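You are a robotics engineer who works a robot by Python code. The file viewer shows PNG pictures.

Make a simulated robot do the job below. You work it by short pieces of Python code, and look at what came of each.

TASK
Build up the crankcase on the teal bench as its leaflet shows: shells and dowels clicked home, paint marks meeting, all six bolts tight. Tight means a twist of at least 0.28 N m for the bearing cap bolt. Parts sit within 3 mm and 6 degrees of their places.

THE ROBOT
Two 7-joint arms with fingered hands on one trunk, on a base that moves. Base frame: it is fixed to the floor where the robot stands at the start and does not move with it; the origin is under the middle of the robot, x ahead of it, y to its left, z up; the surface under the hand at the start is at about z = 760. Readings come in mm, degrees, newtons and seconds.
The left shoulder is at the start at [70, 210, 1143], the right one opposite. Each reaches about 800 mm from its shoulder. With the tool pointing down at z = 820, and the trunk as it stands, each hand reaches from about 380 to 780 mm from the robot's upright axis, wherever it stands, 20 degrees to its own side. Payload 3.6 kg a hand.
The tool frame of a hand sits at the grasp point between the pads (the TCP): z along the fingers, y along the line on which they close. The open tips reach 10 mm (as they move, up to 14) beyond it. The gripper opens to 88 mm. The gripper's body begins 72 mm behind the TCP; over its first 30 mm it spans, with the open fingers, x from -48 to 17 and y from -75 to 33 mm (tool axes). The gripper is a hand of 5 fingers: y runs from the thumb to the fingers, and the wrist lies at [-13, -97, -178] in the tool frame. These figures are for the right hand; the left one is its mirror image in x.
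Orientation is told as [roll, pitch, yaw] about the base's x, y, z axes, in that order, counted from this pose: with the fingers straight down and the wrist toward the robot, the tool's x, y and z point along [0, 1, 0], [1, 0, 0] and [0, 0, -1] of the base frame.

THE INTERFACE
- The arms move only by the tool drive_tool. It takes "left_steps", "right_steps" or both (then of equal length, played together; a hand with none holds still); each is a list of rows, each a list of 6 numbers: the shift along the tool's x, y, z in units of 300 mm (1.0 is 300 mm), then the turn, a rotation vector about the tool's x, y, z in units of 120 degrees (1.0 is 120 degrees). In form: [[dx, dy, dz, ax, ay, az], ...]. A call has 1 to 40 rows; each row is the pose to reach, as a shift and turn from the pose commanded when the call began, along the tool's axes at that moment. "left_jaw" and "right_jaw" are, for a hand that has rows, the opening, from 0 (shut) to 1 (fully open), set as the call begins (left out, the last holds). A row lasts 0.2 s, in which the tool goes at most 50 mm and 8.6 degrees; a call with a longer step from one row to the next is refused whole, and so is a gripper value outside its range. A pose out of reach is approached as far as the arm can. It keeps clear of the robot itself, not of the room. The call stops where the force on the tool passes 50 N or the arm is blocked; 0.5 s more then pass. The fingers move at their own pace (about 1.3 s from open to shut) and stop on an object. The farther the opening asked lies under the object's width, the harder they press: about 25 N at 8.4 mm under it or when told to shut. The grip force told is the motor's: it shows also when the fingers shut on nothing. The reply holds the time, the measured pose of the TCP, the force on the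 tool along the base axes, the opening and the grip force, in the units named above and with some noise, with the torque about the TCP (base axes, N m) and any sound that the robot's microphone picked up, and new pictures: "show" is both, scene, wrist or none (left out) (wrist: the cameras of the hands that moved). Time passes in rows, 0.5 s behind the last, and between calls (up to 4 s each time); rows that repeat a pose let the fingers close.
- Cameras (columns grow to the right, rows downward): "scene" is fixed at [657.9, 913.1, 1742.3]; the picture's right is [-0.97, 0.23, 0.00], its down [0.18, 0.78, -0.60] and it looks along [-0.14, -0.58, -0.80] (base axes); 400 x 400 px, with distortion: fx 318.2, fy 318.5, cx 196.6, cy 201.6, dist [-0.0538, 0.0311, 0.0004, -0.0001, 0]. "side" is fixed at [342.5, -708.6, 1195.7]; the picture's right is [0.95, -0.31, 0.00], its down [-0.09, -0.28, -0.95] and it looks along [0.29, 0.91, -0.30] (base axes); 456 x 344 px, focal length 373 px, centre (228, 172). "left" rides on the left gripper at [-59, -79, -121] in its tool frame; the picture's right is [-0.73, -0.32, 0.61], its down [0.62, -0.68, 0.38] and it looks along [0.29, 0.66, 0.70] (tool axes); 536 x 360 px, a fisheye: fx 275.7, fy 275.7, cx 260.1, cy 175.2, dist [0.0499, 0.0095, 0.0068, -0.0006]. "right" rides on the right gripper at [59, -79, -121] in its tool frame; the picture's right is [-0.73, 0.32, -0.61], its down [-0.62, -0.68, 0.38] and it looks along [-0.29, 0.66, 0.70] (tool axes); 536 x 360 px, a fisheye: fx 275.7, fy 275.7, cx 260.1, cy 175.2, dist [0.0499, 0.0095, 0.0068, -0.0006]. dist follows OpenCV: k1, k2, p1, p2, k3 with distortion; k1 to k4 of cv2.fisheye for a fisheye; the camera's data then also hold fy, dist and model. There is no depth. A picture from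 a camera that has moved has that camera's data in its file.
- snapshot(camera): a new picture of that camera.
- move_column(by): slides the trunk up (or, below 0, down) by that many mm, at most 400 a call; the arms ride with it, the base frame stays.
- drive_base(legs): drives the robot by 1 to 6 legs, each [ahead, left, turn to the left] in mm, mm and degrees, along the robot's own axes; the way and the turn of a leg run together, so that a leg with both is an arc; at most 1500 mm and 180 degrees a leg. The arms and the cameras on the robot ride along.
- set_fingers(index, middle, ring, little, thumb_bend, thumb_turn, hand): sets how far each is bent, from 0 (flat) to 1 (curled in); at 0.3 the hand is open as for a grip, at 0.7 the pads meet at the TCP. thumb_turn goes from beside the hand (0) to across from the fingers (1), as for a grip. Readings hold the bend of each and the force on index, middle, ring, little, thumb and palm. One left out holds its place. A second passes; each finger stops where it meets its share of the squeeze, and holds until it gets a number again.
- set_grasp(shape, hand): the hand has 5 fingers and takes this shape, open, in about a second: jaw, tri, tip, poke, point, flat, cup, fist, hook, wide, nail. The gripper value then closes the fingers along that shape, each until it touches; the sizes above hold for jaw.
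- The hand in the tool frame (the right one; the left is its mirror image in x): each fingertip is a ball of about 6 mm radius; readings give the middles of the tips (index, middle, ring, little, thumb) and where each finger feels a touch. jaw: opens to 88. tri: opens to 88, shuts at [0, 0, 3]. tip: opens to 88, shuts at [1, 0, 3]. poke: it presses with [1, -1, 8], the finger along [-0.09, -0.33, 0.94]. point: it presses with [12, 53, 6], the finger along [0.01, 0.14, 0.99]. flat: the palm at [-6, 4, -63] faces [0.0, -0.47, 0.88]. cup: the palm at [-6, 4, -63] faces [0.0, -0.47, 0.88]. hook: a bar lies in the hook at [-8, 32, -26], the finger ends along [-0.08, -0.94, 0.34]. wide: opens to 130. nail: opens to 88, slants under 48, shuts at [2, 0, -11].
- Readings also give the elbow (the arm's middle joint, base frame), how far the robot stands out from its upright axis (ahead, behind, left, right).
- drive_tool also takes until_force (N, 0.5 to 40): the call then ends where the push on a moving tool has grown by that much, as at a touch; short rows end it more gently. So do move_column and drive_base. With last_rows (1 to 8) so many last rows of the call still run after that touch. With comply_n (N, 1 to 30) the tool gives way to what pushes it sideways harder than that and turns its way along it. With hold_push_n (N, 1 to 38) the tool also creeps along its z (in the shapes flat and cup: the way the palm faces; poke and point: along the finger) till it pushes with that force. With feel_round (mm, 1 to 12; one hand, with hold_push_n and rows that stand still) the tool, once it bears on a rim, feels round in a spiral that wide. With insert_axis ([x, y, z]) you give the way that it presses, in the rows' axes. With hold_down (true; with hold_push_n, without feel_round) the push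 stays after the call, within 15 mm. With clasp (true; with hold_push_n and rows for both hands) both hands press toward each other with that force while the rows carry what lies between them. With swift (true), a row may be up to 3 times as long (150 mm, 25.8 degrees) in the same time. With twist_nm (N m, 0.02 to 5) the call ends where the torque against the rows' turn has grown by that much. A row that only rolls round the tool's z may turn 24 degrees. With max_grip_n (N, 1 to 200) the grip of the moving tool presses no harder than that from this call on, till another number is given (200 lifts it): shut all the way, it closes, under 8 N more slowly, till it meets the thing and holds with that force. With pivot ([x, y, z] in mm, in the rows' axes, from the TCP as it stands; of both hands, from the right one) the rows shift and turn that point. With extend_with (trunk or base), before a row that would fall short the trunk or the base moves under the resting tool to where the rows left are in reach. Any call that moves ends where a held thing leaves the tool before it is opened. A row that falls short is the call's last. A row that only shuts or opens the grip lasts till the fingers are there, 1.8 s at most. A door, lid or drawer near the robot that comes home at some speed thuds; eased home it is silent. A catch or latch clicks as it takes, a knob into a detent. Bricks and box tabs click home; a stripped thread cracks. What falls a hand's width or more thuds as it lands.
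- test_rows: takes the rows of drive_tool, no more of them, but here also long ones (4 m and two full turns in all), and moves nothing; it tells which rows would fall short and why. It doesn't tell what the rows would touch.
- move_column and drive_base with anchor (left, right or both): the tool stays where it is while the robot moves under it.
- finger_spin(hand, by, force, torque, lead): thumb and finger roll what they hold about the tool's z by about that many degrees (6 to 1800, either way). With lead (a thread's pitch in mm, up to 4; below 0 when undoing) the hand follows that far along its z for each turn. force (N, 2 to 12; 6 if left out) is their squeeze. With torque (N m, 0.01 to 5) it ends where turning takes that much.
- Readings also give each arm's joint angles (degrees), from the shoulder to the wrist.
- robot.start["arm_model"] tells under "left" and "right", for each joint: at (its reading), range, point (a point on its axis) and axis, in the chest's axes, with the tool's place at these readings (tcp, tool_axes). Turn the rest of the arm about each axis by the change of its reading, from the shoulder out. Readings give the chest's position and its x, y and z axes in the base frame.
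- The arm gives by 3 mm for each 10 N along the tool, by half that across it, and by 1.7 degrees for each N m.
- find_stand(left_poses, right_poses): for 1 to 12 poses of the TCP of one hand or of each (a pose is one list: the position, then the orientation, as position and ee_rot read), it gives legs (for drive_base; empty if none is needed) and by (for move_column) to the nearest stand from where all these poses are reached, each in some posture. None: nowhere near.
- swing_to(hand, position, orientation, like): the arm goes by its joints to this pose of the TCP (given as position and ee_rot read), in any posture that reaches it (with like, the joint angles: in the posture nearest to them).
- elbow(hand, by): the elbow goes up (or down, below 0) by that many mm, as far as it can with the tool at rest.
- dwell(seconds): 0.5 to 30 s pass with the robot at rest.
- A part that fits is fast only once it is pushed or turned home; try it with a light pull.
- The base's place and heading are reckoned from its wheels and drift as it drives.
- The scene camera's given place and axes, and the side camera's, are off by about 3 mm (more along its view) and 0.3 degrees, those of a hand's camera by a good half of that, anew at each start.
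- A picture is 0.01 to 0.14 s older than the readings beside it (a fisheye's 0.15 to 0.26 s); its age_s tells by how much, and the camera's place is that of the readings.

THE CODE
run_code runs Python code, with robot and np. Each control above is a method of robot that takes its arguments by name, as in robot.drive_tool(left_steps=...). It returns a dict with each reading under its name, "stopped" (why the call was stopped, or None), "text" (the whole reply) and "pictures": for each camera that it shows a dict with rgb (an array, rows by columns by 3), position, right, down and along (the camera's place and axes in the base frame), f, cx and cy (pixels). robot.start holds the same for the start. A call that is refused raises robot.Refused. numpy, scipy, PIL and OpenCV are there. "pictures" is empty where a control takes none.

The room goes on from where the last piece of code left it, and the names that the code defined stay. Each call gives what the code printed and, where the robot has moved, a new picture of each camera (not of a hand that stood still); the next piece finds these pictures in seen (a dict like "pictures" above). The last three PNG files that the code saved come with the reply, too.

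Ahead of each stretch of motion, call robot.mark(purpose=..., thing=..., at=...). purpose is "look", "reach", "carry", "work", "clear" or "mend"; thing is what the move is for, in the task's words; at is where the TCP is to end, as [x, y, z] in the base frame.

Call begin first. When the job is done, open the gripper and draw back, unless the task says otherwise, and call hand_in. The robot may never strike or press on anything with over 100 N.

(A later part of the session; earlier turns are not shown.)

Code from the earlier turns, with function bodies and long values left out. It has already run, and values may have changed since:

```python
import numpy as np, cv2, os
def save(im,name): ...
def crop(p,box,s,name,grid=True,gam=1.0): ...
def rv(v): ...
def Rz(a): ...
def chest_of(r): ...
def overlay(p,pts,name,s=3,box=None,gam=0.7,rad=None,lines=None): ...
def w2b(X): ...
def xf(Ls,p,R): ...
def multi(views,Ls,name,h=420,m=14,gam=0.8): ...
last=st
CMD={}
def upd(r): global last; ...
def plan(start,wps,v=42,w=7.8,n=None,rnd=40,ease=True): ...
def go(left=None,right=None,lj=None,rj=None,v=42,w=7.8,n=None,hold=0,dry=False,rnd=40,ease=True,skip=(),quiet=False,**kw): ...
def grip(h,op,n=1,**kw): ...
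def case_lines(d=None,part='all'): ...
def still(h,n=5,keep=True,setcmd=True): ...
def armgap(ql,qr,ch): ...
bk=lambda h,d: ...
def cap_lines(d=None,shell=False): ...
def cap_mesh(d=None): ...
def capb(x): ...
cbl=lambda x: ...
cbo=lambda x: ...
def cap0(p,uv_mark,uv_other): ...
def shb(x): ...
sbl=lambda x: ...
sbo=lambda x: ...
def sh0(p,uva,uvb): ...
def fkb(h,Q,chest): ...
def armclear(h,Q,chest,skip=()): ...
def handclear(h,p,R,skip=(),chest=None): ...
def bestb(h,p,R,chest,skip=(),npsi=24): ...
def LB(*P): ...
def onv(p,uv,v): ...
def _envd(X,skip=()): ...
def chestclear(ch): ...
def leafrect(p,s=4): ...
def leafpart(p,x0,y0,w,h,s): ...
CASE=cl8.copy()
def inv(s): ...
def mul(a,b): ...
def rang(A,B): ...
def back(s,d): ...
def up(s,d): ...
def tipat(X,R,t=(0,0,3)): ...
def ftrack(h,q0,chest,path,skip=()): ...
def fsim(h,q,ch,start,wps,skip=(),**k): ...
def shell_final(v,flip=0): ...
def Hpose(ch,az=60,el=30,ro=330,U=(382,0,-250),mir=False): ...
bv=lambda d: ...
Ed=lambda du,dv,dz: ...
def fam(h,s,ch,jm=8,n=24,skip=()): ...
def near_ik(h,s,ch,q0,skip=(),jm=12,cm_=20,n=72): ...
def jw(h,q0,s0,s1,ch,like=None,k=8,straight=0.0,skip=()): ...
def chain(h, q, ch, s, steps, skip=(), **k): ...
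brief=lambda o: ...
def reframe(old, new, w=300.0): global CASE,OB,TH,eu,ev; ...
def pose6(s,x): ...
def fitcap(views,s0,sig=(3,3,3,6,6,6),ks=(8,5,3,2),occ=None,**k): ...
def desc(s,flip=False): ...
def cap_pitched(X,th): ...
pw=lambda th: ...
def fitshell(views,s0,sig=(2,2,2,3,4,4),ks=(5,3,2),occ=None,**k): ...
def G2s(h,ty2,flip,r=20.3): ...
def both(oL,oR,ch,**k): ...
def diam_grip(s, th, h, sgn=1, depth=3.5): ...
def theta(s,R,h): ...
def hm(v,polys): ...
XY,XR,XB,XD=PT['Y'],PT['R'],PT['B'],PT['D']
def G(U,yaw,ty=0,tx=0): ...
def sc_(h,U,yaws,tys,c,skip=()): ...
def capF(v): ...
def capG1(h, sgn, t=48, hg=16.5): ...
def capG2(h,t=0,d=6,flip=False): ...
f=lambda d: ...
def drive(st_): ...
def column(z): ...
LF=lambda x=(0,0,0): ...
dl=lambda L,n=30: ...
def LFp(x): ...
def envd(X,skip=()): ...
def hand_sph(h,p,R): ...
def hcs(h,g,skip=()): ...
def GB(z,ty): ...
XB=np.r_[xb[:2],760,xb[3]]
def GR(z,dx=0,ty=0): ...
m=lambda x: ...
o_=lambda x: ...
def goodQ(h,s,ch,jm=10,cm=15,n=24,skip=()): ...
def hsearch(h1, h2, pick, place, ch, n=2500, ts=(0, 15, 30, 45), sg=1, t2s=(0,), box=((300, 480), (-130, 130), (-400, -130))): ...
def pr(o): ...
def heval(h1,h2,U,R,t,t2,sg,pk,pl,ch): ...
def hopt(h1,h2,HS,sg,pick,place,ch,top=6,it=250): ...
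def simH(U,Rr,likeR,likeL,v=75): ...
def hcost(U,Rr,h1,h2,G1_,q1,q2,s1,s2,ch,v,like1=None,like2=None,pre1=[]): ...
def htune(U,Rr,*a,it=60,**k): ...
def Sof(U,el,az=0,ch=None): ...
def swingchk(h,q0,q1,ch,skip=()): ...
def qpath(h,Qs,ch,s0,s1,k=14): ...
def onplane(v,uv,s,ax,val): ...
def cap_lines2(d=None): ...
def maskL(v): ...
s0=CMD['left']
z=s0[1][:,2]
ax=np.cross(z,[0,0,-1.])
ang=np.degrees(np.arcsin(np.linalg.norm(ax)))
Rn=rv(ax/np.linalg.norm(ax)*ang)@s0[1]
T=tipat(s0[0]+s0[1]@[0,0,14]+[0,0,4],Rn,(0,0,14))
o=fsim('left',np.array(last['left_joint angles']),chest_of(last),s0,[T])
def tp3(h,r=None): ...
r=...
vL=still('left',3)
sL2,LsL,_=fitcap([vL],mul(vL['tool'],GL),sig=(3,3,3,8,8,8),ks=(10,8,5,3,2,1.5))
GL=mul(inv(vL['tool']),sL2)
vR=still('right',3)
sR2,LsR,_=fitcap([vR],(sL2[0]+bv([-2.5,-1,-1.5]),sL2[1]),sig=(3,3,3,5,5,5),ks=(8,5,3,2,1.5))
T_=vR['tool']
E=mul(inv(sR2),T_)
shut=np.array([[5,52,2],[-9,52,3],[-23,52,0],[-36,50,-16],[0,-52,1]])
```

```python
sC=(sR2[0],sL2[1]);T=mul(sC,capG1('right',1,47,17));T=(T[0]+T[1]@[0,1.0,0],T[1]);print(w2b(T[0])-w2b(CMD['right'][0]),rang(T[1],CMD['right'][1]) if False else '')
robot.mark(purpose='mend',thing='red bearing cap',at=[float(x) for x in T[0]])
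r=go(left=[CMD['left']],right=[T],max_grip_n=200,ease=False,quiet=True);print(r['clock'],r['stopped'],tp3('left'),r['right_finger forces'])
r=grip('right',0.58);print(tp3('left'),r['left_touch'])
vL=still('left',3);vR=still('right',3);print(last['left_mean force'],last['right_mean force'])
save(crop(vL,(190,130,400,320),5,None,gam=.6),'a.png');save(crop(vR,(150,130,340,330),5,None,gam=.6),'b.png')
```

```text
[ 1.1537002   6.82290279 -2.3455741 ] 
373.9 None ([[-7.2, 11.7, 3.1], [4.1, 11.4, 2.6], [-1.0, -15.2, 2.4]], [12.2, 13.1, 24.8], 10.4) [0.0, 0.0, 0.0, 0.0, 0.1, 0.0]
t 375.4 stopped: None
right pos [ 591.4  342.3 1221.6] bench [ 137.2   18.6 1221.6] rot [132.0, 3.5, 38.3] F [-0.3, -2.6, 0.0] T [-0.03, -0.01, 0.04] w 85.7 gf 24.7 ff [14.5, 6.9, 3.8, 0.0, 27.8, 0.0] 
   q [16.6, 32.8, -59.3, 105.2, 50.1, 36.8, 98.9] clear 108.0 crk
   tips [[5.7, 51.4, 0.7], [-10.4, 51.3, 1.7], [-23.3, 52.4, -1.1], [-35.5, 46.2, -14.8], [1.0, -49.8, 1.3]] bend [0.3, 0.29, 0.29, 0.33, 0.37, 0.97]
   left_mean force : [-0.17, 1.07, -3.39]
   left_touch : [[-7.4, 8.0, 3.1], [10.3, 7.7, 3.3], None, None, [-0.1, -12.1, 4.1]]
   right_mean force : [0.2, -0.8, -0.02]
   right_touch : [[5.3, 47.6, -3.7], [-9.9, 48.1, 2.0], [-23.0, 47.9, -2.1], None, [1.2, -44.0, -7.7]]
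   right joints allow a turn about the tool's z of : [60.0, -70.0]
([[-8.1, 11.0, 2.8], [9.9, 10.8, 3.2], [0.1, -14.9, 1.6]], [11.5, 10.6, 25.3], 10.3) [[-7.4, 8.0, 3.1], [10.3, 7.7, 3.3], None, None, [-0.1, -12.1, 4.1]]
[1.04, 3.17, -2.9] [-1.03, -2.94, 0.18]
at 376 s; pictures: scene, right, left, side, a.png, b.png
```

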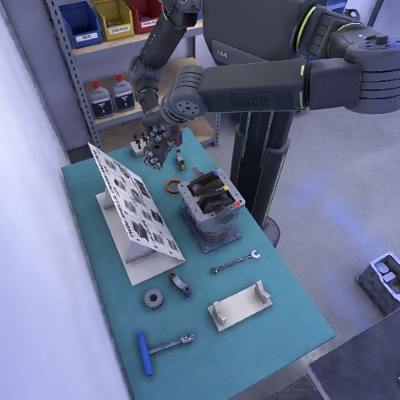

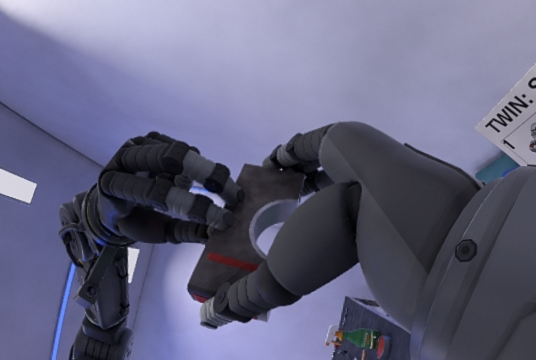

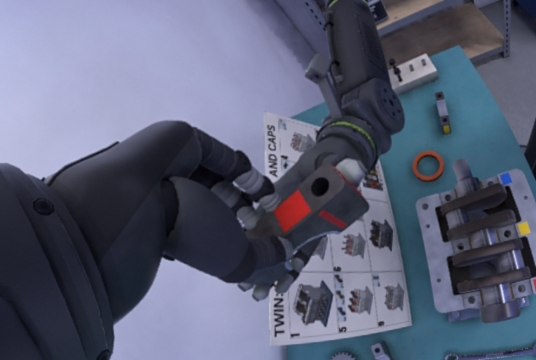

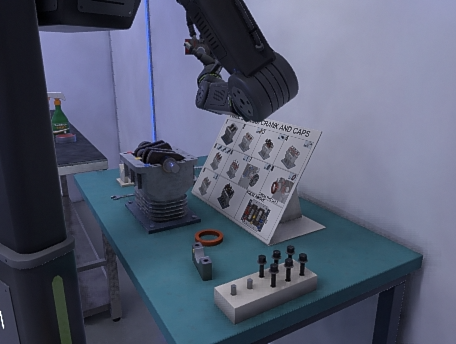

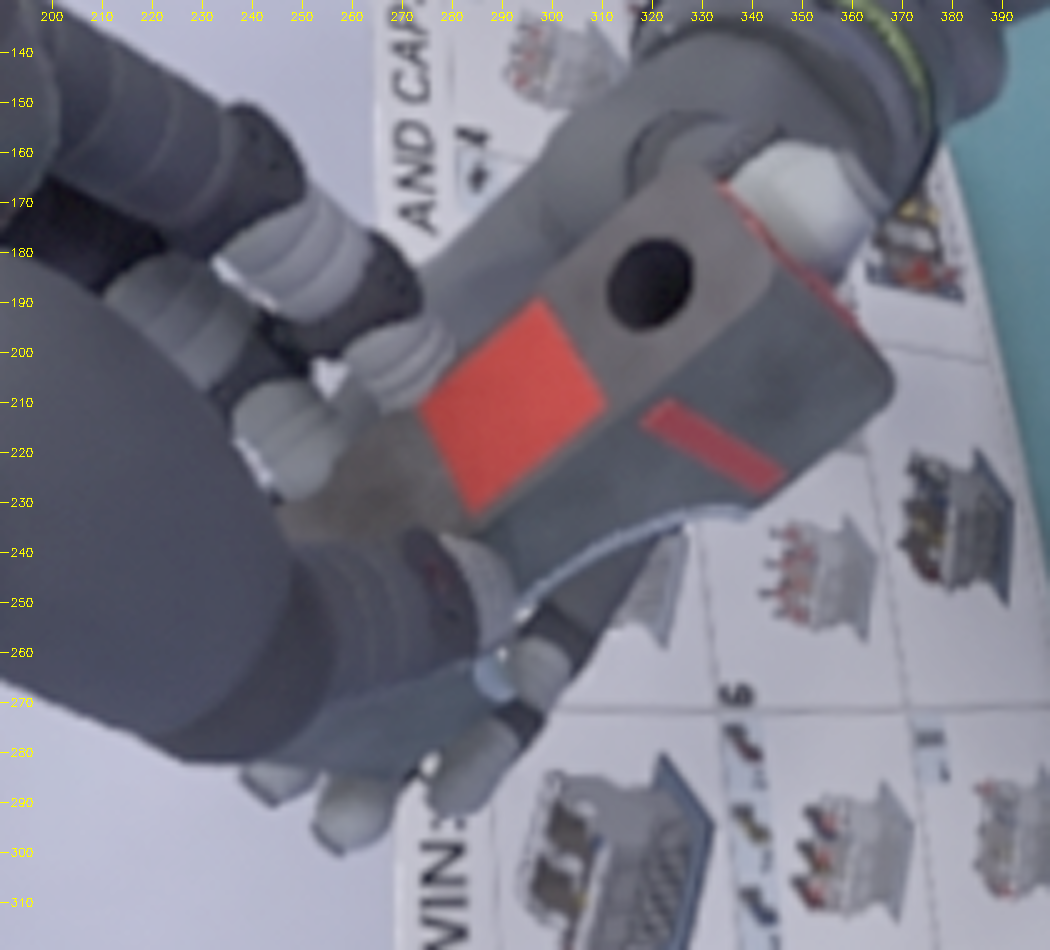

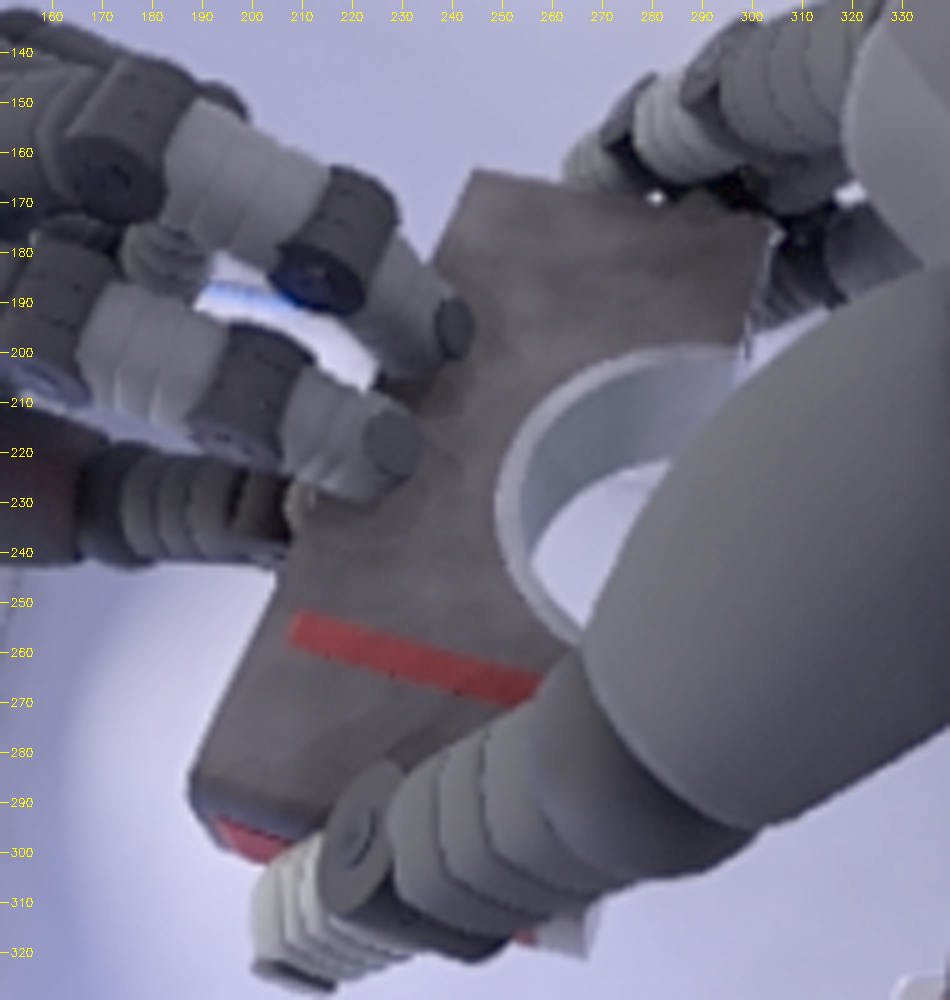

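```python
r=upd(robot.set_grasp(shape='jaw',hand='left'));print(r['right_finger forces'],r['right_touch'],r['left_fingertips'],r.get('left_touch'))
vL=still('left',4);vR=still('right',4);print(last['right_mean force'])
hm(vL,[[(150,170),(215,200),(236,235),(246,262),(300,285),(320,310),(300,340),(150,340)],[(335,155),(375,155),(375,185),(358,190)]])
sL2,LsL,_=fitcap([vL],sL2,sig=(4,4,4,6,6,6),ks=(10,8,5,3,2,1.5));desc(sL2)
hm(vR,[[(536,150),(340,185),(310,205),(285,225),(265,260),(225,280),(212,298),(200,305),(200,335),(536,360)],[(262,160),(265,168),(305,174),(300,200),(340,180),(400,100),(280,120)]])
sR2,LsR,_=fitcap([vR],(sL2[0]+bv([-2,-1,-1.5]),sL2[1]),sig=(3,3,3,5,5,5),ks=(8,5,3,2,1.5));desc(sR2)
multi([vL],LsL,'a.png',h=400);multi([vR],LsR,'b.png',h=400)
```

```text
[13.4, 7.4, 4.8, 0.0, 25.7, 0.0] [[5.4, 46.9, -3.3], [-8.8, 47.6, 1.9], [-23.4, 48.7, -2.2], None, [-1.6, -43.8, -7.9]] [[-6.2, 47.2, 2.9], [9.2, 48.1, 3.8], [23.7, 46.7, 1.1], [35.3, 35.9, -10.8], [0.2, -48.3, 1.4]] None
[-0.34, 0.19, 0.09]
fit [ 2.63  3.27 -1.8  -0.21 -2.52 -1.05] sd [0.3  0.35 0.61 0.39 0.4  0.37] [(128, 0.33)]
[ 138.    22.2 1198.3] yaw,pitch,roll [24.8  0.9 -0.9]
fit [-4.25 -4.78 -0.84  1.88 -2.74  4.42] sd [0.43 0.75 0.26 0.77 0.3  0.5 ] [(80, 0.26)]
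[ 134.2   15.1 1196.1] yaw,pitch,roll [29.3 -1.9  0.9]
at 377 s; pictures: scene, left, side, a.png, b.png
```

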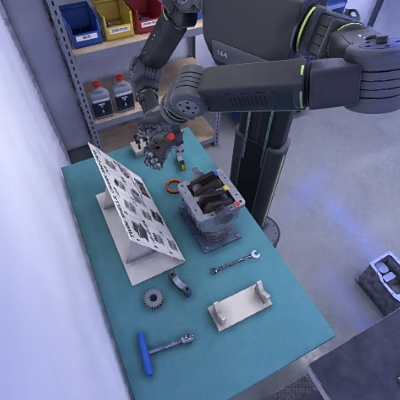

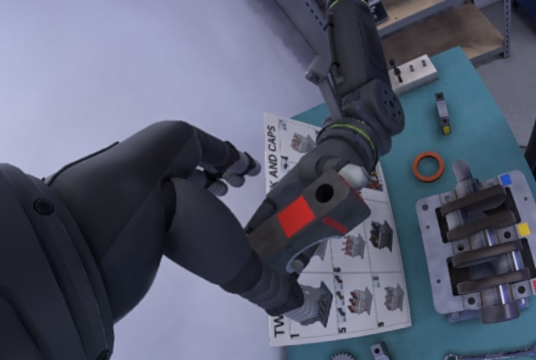

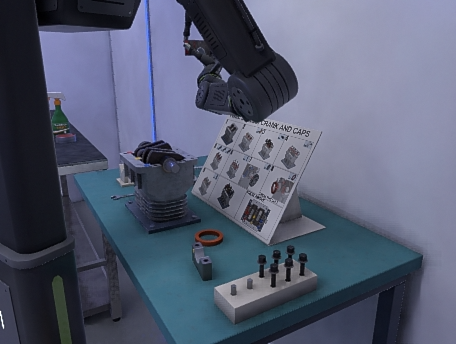

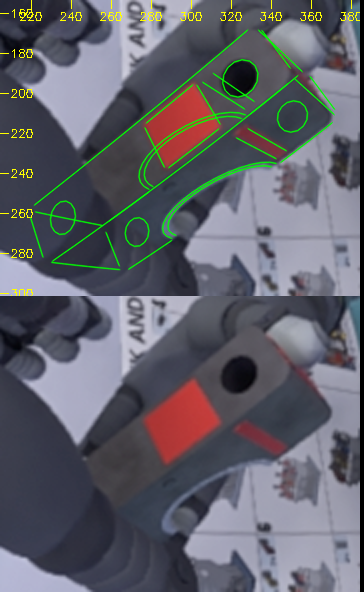

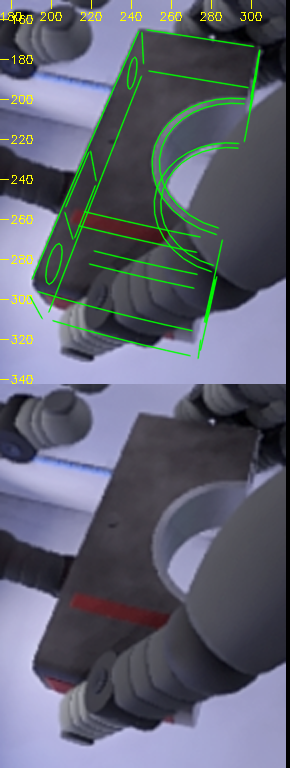

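```python
sC=sL2;PL=mul(sC,capG2('left',0,11));PL=(PL[0]+PL[1]@[.5,-1.3,0],PL[1])
robot.mark(purpose='mend',thing='red bearing cap',at=[float(x) for x in PL[0]])
r=go(left=[PL],lj=0.42,v=6,quiet=True);print(r['left_fingertips'],r['left_finger forces'])
r=grip('left',0.15);print(r['right_finger forces'])
vL=still('left',4);print(last['left_mean force'],last['left_finger forces'],last['left_fingertips'])
def maskL(v): hm(v,[[(150,170),(225,200),(240,222),(250,240),(282,236),(292,262),(255,276),(255,330),(150,330)],[(225,160),(275,185),(275,198),(250,218),(225,200)]])
maskL(vL);sL2,LsL,_=fitcap([vL],sL2,sig=(3,3,3,4,4,4),ks=(5,3,2,1.5));GL=mul(inv(vL['tool']),sL2);desc(sL2);multi([vL],LsL,'a.png',h=400)
print(((np.array(last['left_fingertips'])-GL[0])@GL[1]).round(1))
```

```text
[[-4.8, 23.6, 3.9], [8.7, 23.7, 2.6], [23.2, 25.4, 0.2], [35.6, 26.5, -9.9], [-0.1, -24.2, 1.6]] [0.0, 0.0, 0.1, 0.0, 0.0, 0.0]
t 380.2 stopped: None
left pos [ 591.5  347.2 1228. ] bench [ 138.3   23.4 1228. ] rot [-0.7, -0.8, -52.8] F [-0.3, -0.5, -0.6] T [-0.02, -0.02, -0.09] w 15.6 gf 13.9 ff [8.7, 4.2, 2.4, 1.6, 16.8, 0.0] 
   q [110.2, 34.6, -114.3, 109.6, -57.4, 39.1, 147.7] clear 203.0 self
   tips [[-4.7, 14.5, 3.0], [9.8, 14.4, 3.9], [23.0, 13.8, -0.2], [36.1, 12.9, -10.0], [0.4, -12.7, 2.3]] bend [0.63, 0.63, 0.63, 0.66, 0.62, 1.0]
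   left_mean force : [0.19, -0.02, -0.18]
   left_touch : [[-4.4, 11.0, 3.1], [9.4, 10.1, 2.8], [23.2, 10.1, -1.0], [36.4, 9.2, -10.0], [0.0, -9.7, 1.1]]
   right_mean force : [-0.1, -0.21, 0.11]
   right_touch : [[5.5, 46.8, -3.3], [-11.3, 47.5, 1.9], [-24.0, 48.2, -1.6], None, [-0.8, -44.1, -8.7]]
   left joints allow a turn about the tool's z of : [70.0, -20.0]
[14.1, 7.0, 4.2, 0.0, 25.7, 0.0]
[0.3, -0.39, 0.44] [4.6, 1.6, 1.2, 1.1, 8.2, 0.1] [[-3.3, 14.0, 3.3], [9.8, 14.4, 3.9], [23.0, 13.8, -0.2], [36.1, 12.9, -10.0], [-0.4, -14.2, 1.8]]
fit [-0.46 -0.25  0.22  0.2   0.89  1.37] sd [0.25 0.41 0.67 0.42 0.45 0.44] [(109, 0.36)]
[ 137.7   21.8 1198.5] yaw,pitch,roll [26.2  1.8 -0.7]
[[ -3.2 -12.7  26.5]
 [  9.9 -13.5  26.1]
 [ 23.1 -13.2  30.5]
 [ 36.  -12.6  40.5]
 [  0.4  15.4  28. ]]
at 381 s; pictures: scene, left, side, a.png
```

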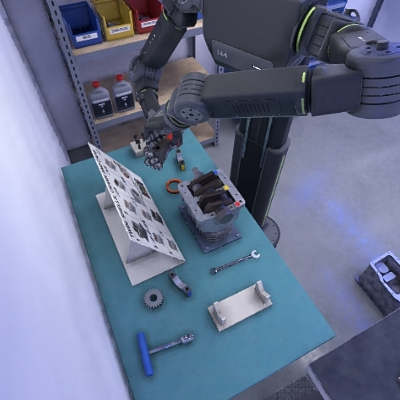

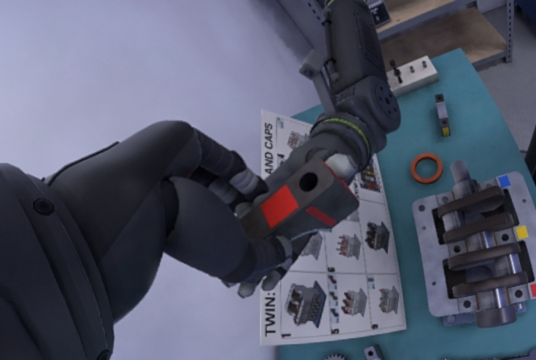

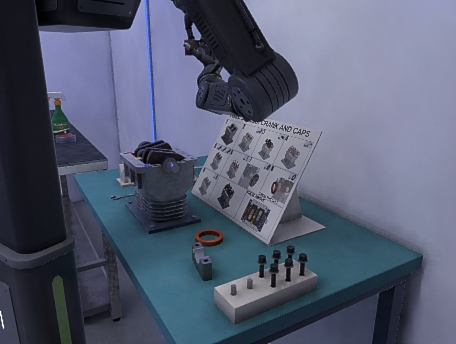

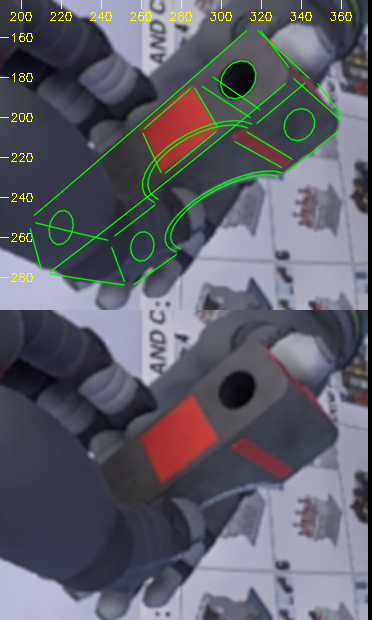

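```python
r=grip('left',0.08);r=upd(robot.dwell(seconds=0.5));print(r['left_finger forces'],r['left_fingertips'])
if r['left_finger forces'][4]>15:
    r=upd(robot.drive_tool(right_steps=[[0]*6],right_jaw=0.9));print(r['clock'],r['left_finger forces'],r['left_fingertips'],r['left_force'],r.get('right_touch'))
    vL=still('left',4);print(last['left_mean force'],last['left_finger forces'],last['left_fingertips'])
    maskL(vL);sL2,LsL,_=fitcap([vL],sL2,sig=(3,3,3,5,5,8),ks=(8,5,3,2,1.5));GL=mul(inv(vL['tool']),sL2);desc(sL2);multi([vL],LsL,'a.png',h=400)
    print(((np.array(last['left_fingertips'])-GL[0])@GL[1]).round(1))
```

```text
t 381.5 stopped: None
left pos [ 591.2  347.1 1227.8] bench [ 138.    23.3 1227.8] rot [-0.8, -0.9, -52.8] F [-0.7, -0.1, 0.0] T [0.0, 0.04, -0.13] w 14.4 gf 23.9 ff [12.3, 5.7, 2.3, 2.1, 23.0, 0.0] 
   q [110.3, 34.6, -114.3, 109.7, -57.5, 39.1, 147.7] clear 202.0 self
   tips [[-4.7, 12.7, 3.1], [9.8, 14.4, 3.9], [23.0, 13.8, -0.2], [36.1, 12.9, -10.0], [-0.7, -13.4, 1.7]] bend [0.64, 0.64, 0.64, 0.66, 0.62, 1.0]
   left_mean force : [-0.14, -0.06, 0.07]
   left_touch : [[-5.0, 9.6, 2.9], [9.0, 9.2, 3.0], [23.5, 9.1, 0.5], [36.1, 9.1, -9.8], [0.1, -10.6, 0.9]]
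   right_mean force : [0.25, 0.36, 0.02]
   right_touch : [[3.4, 45.8, -2.4], [-9.8, 47.1, 2.8], [-24.0, 48.1, -1.4], None, [-1.3, -45.1, -8.1]]
   left joints allow a turn about the tool's z of : [70.0, -20.0]
[12.7, 5.1, 2.2, 1.9, 22.4, 0.0] [[-6.9, 12.5, 2.8], [9.8, 14.4, 3.9], [22.8, 13.3, -0.8], [36.1, 12.9, -10.0], [-0.7, -13.4, 1.7]]
383.6 [12.6, 4.2, 1.8, 0.8, 20.2, 0.0] [[-5.0, 13.9, 3.2], [9.7, 13.1, 2.9], [22.8, 13.3, -0.8], [35.7, 11.7, -10.4], [-0.7, -13.4, 1.7]] [0.0, -1.0, 0.5] None
[-0.34, 0.3, -0.13] [12.6, 4.3, 1.6, 0.8, 20.2, 0.1] [[-5.0, 13.9, 3.2], [9.7, 13.1, 2.9], [22.8, 13.3, -0.8], [35.7, 11.7, -10.4], [-0.7, -13.4, 1.7]]
fit [-0.08  0.33 -0.68  0.87 -0.73  2.49] sd [0.25 0.36 0.63 0.39 0.43 0.36] [(108, 0.3)]
[ 137.5   22.1 1197.8] yaw,pitch,roll [28.7  1.1  0.2]
[[ -4.8 -11.7  27.1]
 [ 10.  -11.8  27.5]
 [ 23.  -12.8  31.2]
 [ 35.9 -11.9  40.9]
 [  1.3  15.3  28.2]]
at 384 s; pictures: scene, right, side, a.png
```

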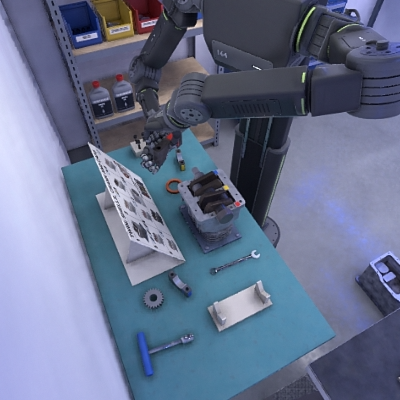

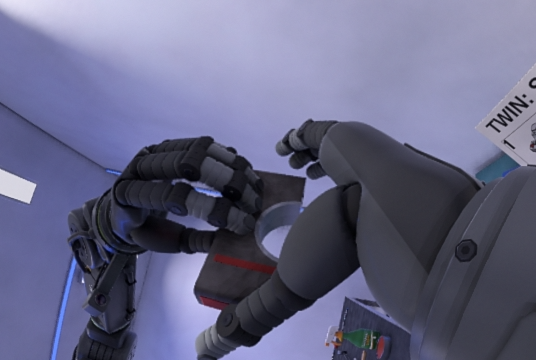

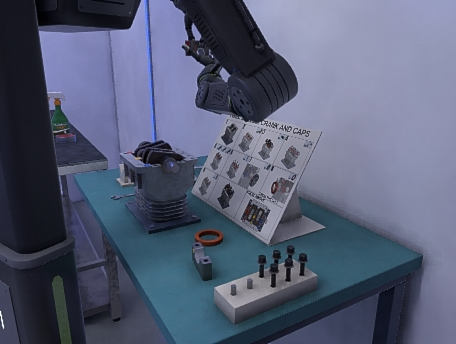

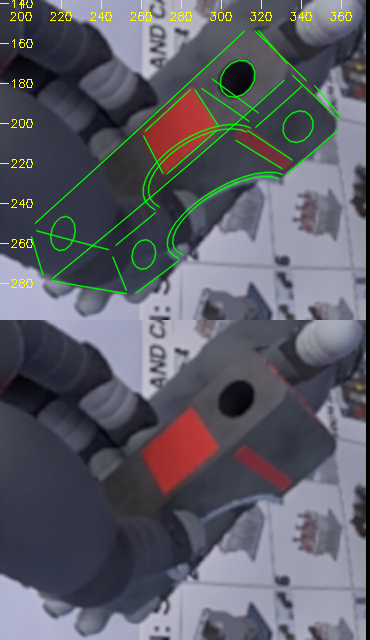

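```python
ch=chest_of(last);qL=np.array(last['left_joint angles']);qR=np.array(last['right_joint angles']);R0_=CMD['right'];L0=CMD['left']
FL=mul(capF(77),inv(GL));HL=up(FL,52)
oL=chain('left',qL,ch,L0,[up(L0,8),('j',up(HL,40)),HL]);print(brief(oL))
for t in (35,42,48):
    g=mul(capb(XY),capG1('right',1,t));print(t,hcs('right',g),hcs('right',back(g,45)));fam('right',g,ch,jm=5,n=36)
```

```text
{'q': [82, 47, -122, 111, -66, 38, 101], 'jm': 25.0, 'c': 193.0, 'hc': 69.0, 'err': 0.3, 'n': 9.0}
35 [(35.9, 'bench', 11), (48.8, 'leaf', 3), (56.1, 'sup2', 3)] [(45.3, 'leaf', 3), (54.6, 'block', 12), (54.7, 'sup2', 3)]
    [  48   26 -136   73   99  -60  163] elbow [ 266. -328. -204.]
    [  43   30 -125   73   91  -66  164] elbow [ 246. -344. -213.]
    [  37   33 -114   73   83  -72  163] elbow [ 223. -356. -223.]
    [  48   26 -136   73  -81   60  -17] elbow [ 266. -328. -204.]
    [  43   30 -125   73  -89   66  -16] elbow [ 246. -344. -213.]
    [  37   33 -114   73  -97   72  -17] elbow [ 223. -356. -223.]
42 [(32.9, 'bench', 11), (34.0, 'leaf', 3), (43.2, 'sup2', 3)] [(25.1, 'leaf', 3), (38.3, 'sup2', 3), (53.2, 'block', 12)]
    [  47   25 -135   66  108  -63  151] elbow [ 263. -322. -211.]
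    [  42   28 -125   66   99  -69  152] elbow [ 244. -336. -219.]
    [  37   31 -113   66   90  -74  152] elbow [ 224. -346. -228.]
    [  47   25 -135   66  -72   63  -29] elbow [ 263. -322. -211.]
    [  42   28 -125   66  -81   69  -28] elbow [ 244. -336. -219.]
    [  37   31 -113   66  -90   74  -28] elbow [ 224. -346. -228.]
48 [(22.3, 'leaf', 3), (30.0, 'bench', 11), (33.5, 'sup2', 3)] [(8.9, 'leaf', 3), (27.1, 'sup2', 3), (52.1, 'block', 12)]
    [  45   23 -134   59  114  -68  140] elbow [ 258. -313. -220.]
    [  41   26 -124   59  105  -72  142] elbow [ 242. -326. -227.]
    [  45   23 -134   59  -66   68  -40] elbow [ 258. -313. -220.]
    [  41   26 -124   59  -75   72  -38] elbow [ 242. -326. -227.]
at 384 s; pictures: none, as the robot has not moved
```

```python
gY=mul(capb(XY),capG1('right',1,42));preY=up(gY,48);qY=np.array([47,27,-130,75,-75,63,-27.])
a=back(R0_,55);o0=chain('right',qR,ch,R0_,[a]);qa=o0['q'];print(qa,w2b(a[0]))
for bump in ([0,-60,40],[0,-100,60],[-30,-120,30]):
    W=qpath('right',[qa,(qa+qY)/2,qY],ch,a,preY);tt=np.linspace(0,1,len(W)+1)[1:]
    W=[a]+[(w_[0]+np.sin(np.pi*t)*bv(bump),w_[1]) for w_,t in zip(W,tt)]
    oR=fsim('right',qR,ch,R0_,W,rnd=10);oR['W']=W;print(bump,brief(oR));print(both(oL,oR,ch,rnd=10))
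print([w2b(w_[0]).round().tolist() for w_ in W]);print([hcs('right',w_)[0] for w_ in W])
```

```text
[ 17.  38. -62.  99.  46.  46. 107.] [ 153.49838795  -19.62049876 1183.56453367]
[0, -60, 40] {'q': [40, 39, -111, 82, -93, 79, -20], 'jm': 2.0, 'c': 92.0, 'hc': 58.0, 'err': 1.2, 'n': 34.0}
[68, 94, 85, 75, 70, 67, 70, 76, 86, 93, 102, 112, 124, 137, 149, 162, 176, 190, 203, 215, 227, 240, 249, 251, 252, 253, 254, 255, 256, 255, 255, 254, 254, 255]
[0, -100, 60] {'q': [38, 39, -108, 82, -95, 80, -20], 'jm': 1.0, 'c': 93.0, 'hc': 58.0, 'err': 1.2, 'n': 34.0}
[68, 94, 85, 76, 72, 73, 78, 88, 96, 105, 116, 130, 144, 158, 174, 189, 204, 218, 232, 243, 255, 266, 274, 278, 276, 275, 273, 271, 268, 265, 261, 257, 255, 255]
[-30, -120, 30] {'q': [38, 39, -108, 82, -95, 80, -20], 'jm': 1.0, 'c': 93.0, 'hc': 58.0, 'err': 0.2, 'n': 34.0}
[68, 95, 88, 83, 84, 89, 99, 113, 124, 137, 151, 166, 181, 197, 213, 227, 242, 256, 269, 279, 289, 298, 300, 298, 294, 290, 286, 282, 277, 271, 265, 259, 256, 255]
[[153.0, -20.0, 1184.0], [105.0, -33.0, 1174.0], [57.0, -51.0, 1160.0], [12.0, -73.0, 1141.0], [-29.0, -98.0, 1118.0], [-65.0, -125.0, 1090.0], [-93.0, -153.0, 1060.0], [-114.0, -180.0, 1029.0], [-127.0, -206.0, 996.0], [-131.0, -230.0, 963.0], [-126.0, -252.0, 930.0], [-113.0, -272.0, 899.0], [-92.0, -290.0, 871.0], [-63.0, -306.0, 846.0], [-26.0, -322.0, 825.0]]
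[(99.3, 'crk2', 0), (101.3, 'crk2', 0), (108.6, 'crk2', 0), (113.7, 'crk2', 2), (112.6, 'crk2', 2), (114.0, 'crk2', 5), (113.1, 'crk2', 11), (114.1, 'crk2', 11), (116.1, 'crk2', 5), (119.3, 'block', 3), (102.6, 'block', 3), (97.2, 'block', 3), (104.0, 'block', 3), (75.2, 'block', 12), (58.0, 'leaf', 3)]
at 384 s; pictures: none, as the robot has not moved
```

```python
for nm,X_ in (('yellow',XY),('blue',XB)):
  for z in (1400,1300):
    c=(np.r_[ch[0][:2],z],ch[1]);g=mul(capb(X_),capG1('left',1,44));print(nm,z,hcs('left',g),round(handclear('left',*g,chest=c)[0]),hcs('left',up(g,50))[0]);fam('left',g,c,jm=12,n=24)
for v in (0,-75): print('place',v);fam('right',mul(capF(v),capG2('right',0,11)),ch,jm=12,skip=('crk','crk2'))
```

```text
yellow 1400 [(31.9, 'bench', 11), (64.3, 'block', 13), (77.7, 'case', 0)] 32 (67.7, 'block', 13)
    [  -6   -9  -69   48   73   -6 -146] elbow [  47.  132. -297.]
    [  0  -8 -82  48 -26  -1 -34] elbow [  71.  139. -299.]
    [  6  -8 -95  48 -74  -7  28] elbow [  96.  139. -298.]
    [  12   -9 -108   48  -71  -13   39] elbow [ 121.  135. -294.]
    [  -6   -9  -69   48 -107    6   34] elbow [  47.  132. -297.]
    [   6   -8  -95   48  106    7 -152] elbow [  96.  139. -298.]
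    [  12   -9 -108   48  109   13 -141] elbow [ 121.  135. -294.]
yellow 1300 [(31.9, 'bench', 11), (64.3, 'block', 13), (77.7, 'case', 0)] 32 (67.7, 'block', 13)
    [-16  -2 -65  83  13 -27 -93] elbow [  -4.  174. -297.]
    [ -7   2 -76  83   4 -25 -70] elbow [  39.  190. -306.]
    [  3   3 -88  83  -7 -25 -46] elbow [  84.  197. -307.]
    [  13    2 -100   83  -16  -27  -24] elbow [ 130.  194. -301.]
blue 1400 [(27.7, 'leaf', 12), (31.9, 'bench', 11), (52.0, 'post1', 2)] 28 (32.2, 'leaf', 12)
   none
blue 1300 [(27.7, 'leaf', 12), (31.9, 'bench', 11), (52.0, 'post1', 2)] 28 (32.2, 'leaf', 12)
    [  14    3    1   62   59  -54 -140] elbow [ 172.  227. -289.]
    [  15   11  -12   62   69  -47 -135] elbow [ 174.  260. -284.]
    [  17   18  -25   62   80  -40 -132] elbow [ 182.  291. -274.]
    [  22   24  -40   62   92  -32 -131] elbow [ 195.  318. -258.]
    [  28   29  -56   62  107  -24 -134] elbow [ 214.  338. -238.]
    [  36   33  -73   62  130  -17 -145] elbow [ 235.  351. -215.]
    [  54   32 -108   62 -148  -15  157] elbow [ 283.  351. -168.]
    [  62   29 -125   62 -118  -20  139] elbow [ 306.  337. -147.]
    [  14    3    1   62 -121   54   40] elbow [ 172.  227. -289.]
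    [  15   11  -12   62 -111   47   45] elbow [ 174.  260. -284.]
    [  17   18  -25   62 -100   40   48] elbow [ 182.  291. -274.]
    [ 22  24 -40  62 -88  32  49] elbow [ 195.  318. -258.]
    [ 28  29 -56  62 -73  24  46] elbow [ 214.  338. -238.]
    [ 36  33 -73  62 -50  17  35] elbow [ 235.  351. -215.]
    [ 45  34 -91  62 -13  13   9] elbow [ 259.  355. -192.]
    [  54   32 -108   62   32   15  -23] elbow [ 283.  351. -168.]
    [  62   29 -125   62   62   20  -41] elbow [ 306.  337. -147.]
place 0
    [  77   13 -134  115    7  -42   85] elbow [ 359. -262.  -85.]
    [  67   21 -123  115   13  -44   66] elbow [ 334. -298. -128.]
    [  55   26 -109  115   18  -47   49] elbow [ 298. -323. -171.]
    [ 42  29 -94 115  21 -52  32] elbow [ 254. -335. -212.]
    [ 28  28 -79 115  22 -56  18] elbow [ 204. -331. -249.]
    [ 14  24 -65 115  21 -61   4] elbow [ 152. -314. -278.]
    [  3  18 -52 115  20 -65 -10] elbow [ 102. -284. -297.]
place -75
    [  68   33 -130  125    2  -44   70] elbow [ 312. -357. -117.]
    [  55   39 -114  125   10  -45   50] elbow [ 268. -386. -156.]
    [ 38  43 -95 125  16 -48  32] elbow [ 216. -398. -194.]
    [ 20  42 -76 125  20 -52  15] elbow [ 161. -395. -229.]
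    [  5  37 -59 125  23 -57   0] elbow [ 105. -375. -258.]
    [ -7  29 -45 125  23 -62 -15] elbow [  54. -341. -279.]
    [-16  19 -33 125  23 -68 -29] elbow [   9. -294. -291.]
at 384 s; pictures: none, as the robot has not moved
```

```python
_capG2=capG2
def capG2(h,t=0,d=11,flip=False): return _capG2(h,t,d,flip)
for z in (1350,1330,1310):
    c=(np.r_[ch[0][:2],z],ch[1])
    print(z,[bestb('left',*mul(capb(X_),capG1('left',1,44)),c)[:3] for X_ in (XY,XB)],[bestb('right',*up(mul(capF(v),capG2('right')),d),c,('crk','crk2'))[:3] for v in (0,-75) for d in (0,60)])
c13=(np.r_[ch[0][:2],1335],ch[1])
pkY={44:goodQ('left',mul(capb(XY),capG1('left',1,44)),c13)[0]};pkB={44:goodQ('left',mul(capb(XB),capG1('left',1,44)),c13,jm=8)[0]};plY={0:goodQ('right',mul(capF(0),capG2('right')),c13,jm=8,skip=('crk','crk2'))[0]}
print(pkY[44].round(),pkB[44].round(),plY[0].round())
H_=hsearch('left','right',pkY,plY,c13,n=9000,ts=(44,),box=((330,490),(-130,160),(-300,-130)));HY=hopt('left','right',H_,1,pkY,plY,c13,top=5,it=150)
for o in HY: pr(o)
```

```text
1350 [(np.float64(23.1), 46, 22), (np.float64(26.0), 58, 30)] [(np.float64(21.9), 81, 21), (np.float64(14.0), 76, 13), (np.float64(11.1), 51, 10), (np.float64(2.2), 45, 2)]
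1330 [(np.float64(23.4), 56, 22), (np.float64(26.0), 60, 28)] [(np.float64(19.0), 77, 18), (np.float64(11.9), 76, 11), (np.float64(7.9), 46, 7), (-99, 0, 0)]
1310 [(np.float64(25.0), 55, 24), (np.float64(26.0), 62, 36)] [(np.float64(16.4), 76, 16), (np.float64(10.0), 76, 9), (np.float64(4.9), 45, 4), (-99, 0, 0)]
[[ -15.   -4.  -62.   73.   22.  -21. -104.]
 [  -7.   -1.  -74.   73.    9.  -18.  -78.]
 [   1.    1.  -86.   73.   -7.  -18.  -48.]
 [  10.    0.  -98.   73.  -21.  -20.  -21.]] [[  18.    3.    1.   49.   65.  -50. -150.]
 [  19.    9.  -13.   49.   77.  -44. -147.]
 [  21.   15.  -27.   49.   90.  -38. -146.]
 [  24.   20.  -42.   49.  105.  -31. -148.]
 [  29.   24.  -58.   49.  123.  -26. -153.]
 [  49.   26. -107.   49. -152.  -21.  160.]
 [  55.   24. -124.   49. -127.  -25.  148.]
 [  59.  -14.  136.   49.  -34.  -64.  157.]
 [  19.   -3.   15.   49.   54.  -55. -154.]
 [  18.    3.    1.   49. -115.   50.   30.]
 [  19.    9.  -13.   49. -103.   44.   33.]
 [  21.   15.  -27.   49.  -90.   38.   34.]
 [  24.   20.  -42.   49.  -75.   31.   32.]
 [  29.   24.  -58.   49.  -57.   26.   27.]
 [  36.   26.  -74.   49.  -33.   21.   16.]
 [  42.   27.  -91.   49.   -3.   19.   -2.]
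 [  49.   26. -107.   49.   28.   21.  -20.]
 [  55.   24. -124.   49.   53.   25.  -32.]
 [  59.  -14.  136.   49.  146.   64.  -23.]
 [  19.   -3.   15.   49. -126.   55.   26.]] [[  88.   14. -132.  125.   16.  -44.   85.]
 [  77.   22. -121.  125.   22.  -49.   67.]
 [  64.   27. -108.  125.   25.  -54.   51.]
 [  50.   30.  -94.  125.   27.  -60.   36.]
 [  35.   29.  -79.  125.   27.  -66.   23.]
 [  21.   25.  -65.  125.   25.  -72.   10.]
 [  64.   27. -108.  125. -155.   54. -129.]
 [  50.   30.  -94.  125. -153.   60. -144.]
 [  35.   29.  -79.  125. -153.   66. -157.]]
168 99 63 t 44 0 U [ 462.  -27. -196.] back [-0.01 -0.1   1.  ] x [ 0.94 -0.35 -0.03] [  49   34  -89   90 -128  -51  -59] [ 86  44 -85 113  91 -51  -1] 30
171 97 67 t 44 0 U [ 444.  -15. -197.] back [ 0.01 -0.11  0.99] x [ 0.98 -0.21 -0.04] [  32   36  -72   99 -133  -41  -66] [ 86  43 -85 113  97 -51 -10] 30
174 104 63 t 44 0 U [ 422.   31. -196.] back [-0.01 -0.11  0.99] x [ 0.99 -0.16 -0.  ] [  27   44  -69  105 -133  -45  -69] [ 84  36 -83 115  89 -52  -3] 29
175 110 54 t 44 0 U [ 381.   80. -268.] back [ 0.06 -0.17  0.98] x [ 1.   -0.01 -0.06] [  13   49  -66  104 -134  -51  -76] [ 72  29 -85 113  85 -47 -10] 30
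175 102 64 t 44 0 U [ 490.   -5. -189.] back [-0.01 -0.15  0.99] x [ 0.92 -0.38 -0.05] [  53   36  -89   87 -133  -51  -49] [ 86  40 -85 107  91 -49  -1] 30
at 384 s; pictures: none, as the robot has not moved
```

```python
S=Sof((440,-10,-200),-28,-5,ch);PR2=mul(S,capG2('right'));print(w2b(S[0]).round());fam('right',back(PR2,120),ch,jm=15);print();fam('left',mul(S,capG1('left',1,44)),ch,jm=15)
a=back(R0_,55)
for like in ([70,55,-80,110,60,-40,0],[70,55,-80,110,-120,40,170]):
    oR=chain('right',qR,ch,R0_,[a,('j',back(PR2,130),like)]);print(brief(oR));print(both(oL,oR,ch,rnd=10));print([w2b(w_[0]).round().tolist() for w_ in oR['W']])
```

```text
[ 151.    8. 1201.]
    [101  62 -95 115 143 -41 -53] elbow [ 236. -468.   30.]
    [ 76  59 -64 115 126 -50 -40] elbow [ 244. -462.  -31.]
    [ 58  52 -41 115 114 -61 -32] elbow [ 253. -441.  -88.]
    [ 124   58 -123  115  -15   35  109] elbow [ 229. -457.   91.]
    [101  62 -95 115 -37  41 127] elbow [ 236. -468.   30.]
    [ 76  59 -64 115 -54  50 140] elbow [ 244. -462.  -31.]
    [ 58  52 -41 115 -66  61 148] elbow [ 253. -441.  -88.]
    [-41 131  36 115  12  35  86] elbow [ 225. -432.  147.]

    [ -5  -5  -7 112  89 -50  22] elbow [  72.  182. -306.]
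    [ -2   7 -16 112  98 -37  21] elbow [  84.  241. -306.]
    [  2  19 -25 112 112 -25  14] elbow [ 104.  296. -293.]
    [  9  29 -37 112 141 -15  -8] elbow [ 133.  344. -269.]
    [  33   44  -70  112 -118  -21  -95] elbow [ 207.  402. -195.]
    [  50   46  -90  112 -102  -33 -105] elbow [ 246.  410. -150.]
    [  67   44 -111  112  -92  -46 -107] elbow [ 284.  402. -103.]
    [  81   38 -129  112  -84  -59 -106] elbow [318. 379. -59.]
    [ 19  38 -52 112  23  13 117] elbow [ 168.  380. -235.]
    [ 33  44 -70 112  62  21  85] elbow [ 207.  402. -195.]
    [ 50  46 -90 112  78  33  75] elbow [ 246.  410. -150.]
    [  67   44 -111  112   88   46   73] elbow [ 284.  402. -103.]
    [  81   38 -129  112   96   59   74] elbow [318. 379. -59.]
{'q': [139, 51, -142, 115, 7, 36, 90], 'jm': 5.0, 'c': 104.0, 'hc': 97.0, 'err': 0.5, 'n': 22.0}
[69, 88, 74, 63, 57, 62, 74, 89, 104, 121, 139, 158, 176, 194, 213, 226, 235, 246, 257, 269, 279, 283]
[[153.0, -20.0, 1184.0], [194.0, 4.0, 1194.0], [224.0, 21.0, 1206.0], [242.0, 29.0, 1221.0], [247.0, 27.0, 1238.0], [242.0, 17.0, 1259.0], [227.0, -3.0, 1285.0], [205.0, -30.0, 1313.0], [177.0, -63.0, 1343.0]]
{'q': [94, 62, -85, 115, -42, 44, 132], 'jm': 29.0, 'c': 104.0, 'hc': 105.0, 'err': 0.2, 'n': 20.0}
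[69, 81, 52, 31, 25, 35, 52, 74, 95, 116, 135, 154, 168, 184, 202, 223, 243, 263, 277, 284]
[[153.0, -20.0, 1184.0], [143.0, -17.0, 1233.0], [128.0, -19.0, 1269.0], [114.0, -23.0, 1292.0], [107.0, -28.0, 1305.0], [109.0, -35.0, 1311.0], [122.0, -43.0, 1316.0], [146.0, -52.0, 1325.0], [177.0, -63.0, 1343.0]]
at 384 s; pictures: none, as the robot has not moved
```

```python
a=back(R0_,50);b_=(a[0]+bv([0,-110,40]),a[1])
oR=chain('right',qR,ch,R0_,[a,b_]);print(brief(oR))
oL=chain('left',qL,ch,L0,[up(L0,10),(L0[0]+bv([-25,40,5]),L0[1]),('j',up(HL,40)),HL]);print(brief(oL));gp=both(oL,oR,ch,rnd=15);print(gp)
pl=plan(L0,oL['W'],n=max(oL['n'],oR['n']),rnd=15);pr_=plan(R0_,oR['W'],n=len(pl),rnd=15)
print([np.round(mul(inv(b),mul(a_,GL))[0]).tolist() for a_,b in zip(pl,pr_)][:6])
```

```text
{'q': [9, 59, -58, 115, 50, 51, 109], 'jm': 29.0, 'c': 105.0, 'hc': 106.0, 'err': 0.8, 'n': 6.0}
{'q': [82, 47, -122, 111, -65, 38, 100], 'jm': 25.0, 'c': 193.0, 'hc': 69.0, 'err': 0.6, 'n': 9.0}
[67, 95, 96, 100, 125, 161, 199, 221, 232]
[[-22.0, 1.0, 14.0], [-56.0, -4.0, 55.0], [-99.0, -9.0, 58.0], [-152.0, -12.0, 52.0], [-204.0, -19.0, 46.0], [-254.0, -29.0, 41.0]]
at 384 s; pictures: none, as the robot has not moved
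```

```python
robot.mark(purpose='carry',thing='red bearing cap',at=[float(x) for x in FL[0]])
r=go(left=oL['W'],right=oR['W'],rnd=15,v=34);print(r['left_finger forces'],r['left_fingertips'])
vL=still('left',6)
maskL(vL);sL2,LsL,ocC=fitcap([vL],mul(vL['tool'],GL),sig=(2,2,2,4,4,5),ks=(6,4,3,2,1.5));GL=mul(inv(vL['tool']),sL2);desc(sL2)
print(((np.array(last['left_fingertips'])-GL[0])@GL[1]).round(1))
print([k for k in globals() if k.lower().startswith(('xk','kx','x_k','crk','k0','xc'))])
overlay(vL,None,'a.png',3,(200,60,536,360),lines=LsL+xf(case_lines(None,'all'),CASE[:3],Rz(CASE[3])))
```

```text
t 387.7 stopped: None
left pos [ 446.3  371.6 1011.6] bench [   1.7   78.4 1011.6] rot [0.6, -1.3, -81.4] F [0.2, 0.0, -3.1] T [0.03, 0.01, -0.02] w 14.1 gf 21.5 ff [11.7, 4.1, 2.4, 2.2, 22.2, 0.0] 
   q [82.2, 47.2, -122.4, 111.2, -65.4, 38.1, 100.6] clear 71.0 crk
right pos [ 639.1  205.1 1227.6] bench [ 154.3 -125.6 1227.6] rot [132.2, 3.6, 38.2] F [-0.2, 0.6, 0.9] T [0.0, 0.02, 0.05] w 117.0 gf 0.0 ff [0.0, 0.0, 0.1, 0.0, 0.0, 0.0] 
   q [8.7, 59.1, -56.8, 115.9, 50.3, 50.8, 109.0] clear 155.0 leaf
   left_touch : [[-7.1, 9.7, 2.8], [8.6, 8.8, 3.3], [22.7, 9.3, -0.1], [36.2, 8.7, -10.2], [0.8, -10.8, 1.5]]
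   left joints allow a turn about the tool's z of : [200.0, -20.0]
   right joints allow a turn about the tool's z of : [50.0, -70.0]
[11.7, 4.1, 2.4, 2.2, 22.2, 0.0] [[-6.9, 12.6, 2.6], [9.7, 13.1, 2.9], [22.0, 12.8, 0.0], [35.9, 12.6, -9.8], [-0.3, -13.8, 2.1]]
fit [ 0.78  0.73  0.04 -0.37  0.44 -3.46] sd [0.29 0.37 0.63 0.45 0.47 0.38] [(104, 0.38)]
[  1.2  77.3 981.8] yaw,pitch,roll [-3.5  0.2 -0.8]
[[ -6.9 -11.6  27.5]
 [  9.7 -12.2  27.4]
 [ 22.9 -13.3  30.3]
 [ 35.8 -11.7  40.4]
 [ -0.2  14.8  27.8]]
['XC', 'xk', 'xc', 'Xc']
at 388 s; pictures: scene, right, left, side, a.png
```

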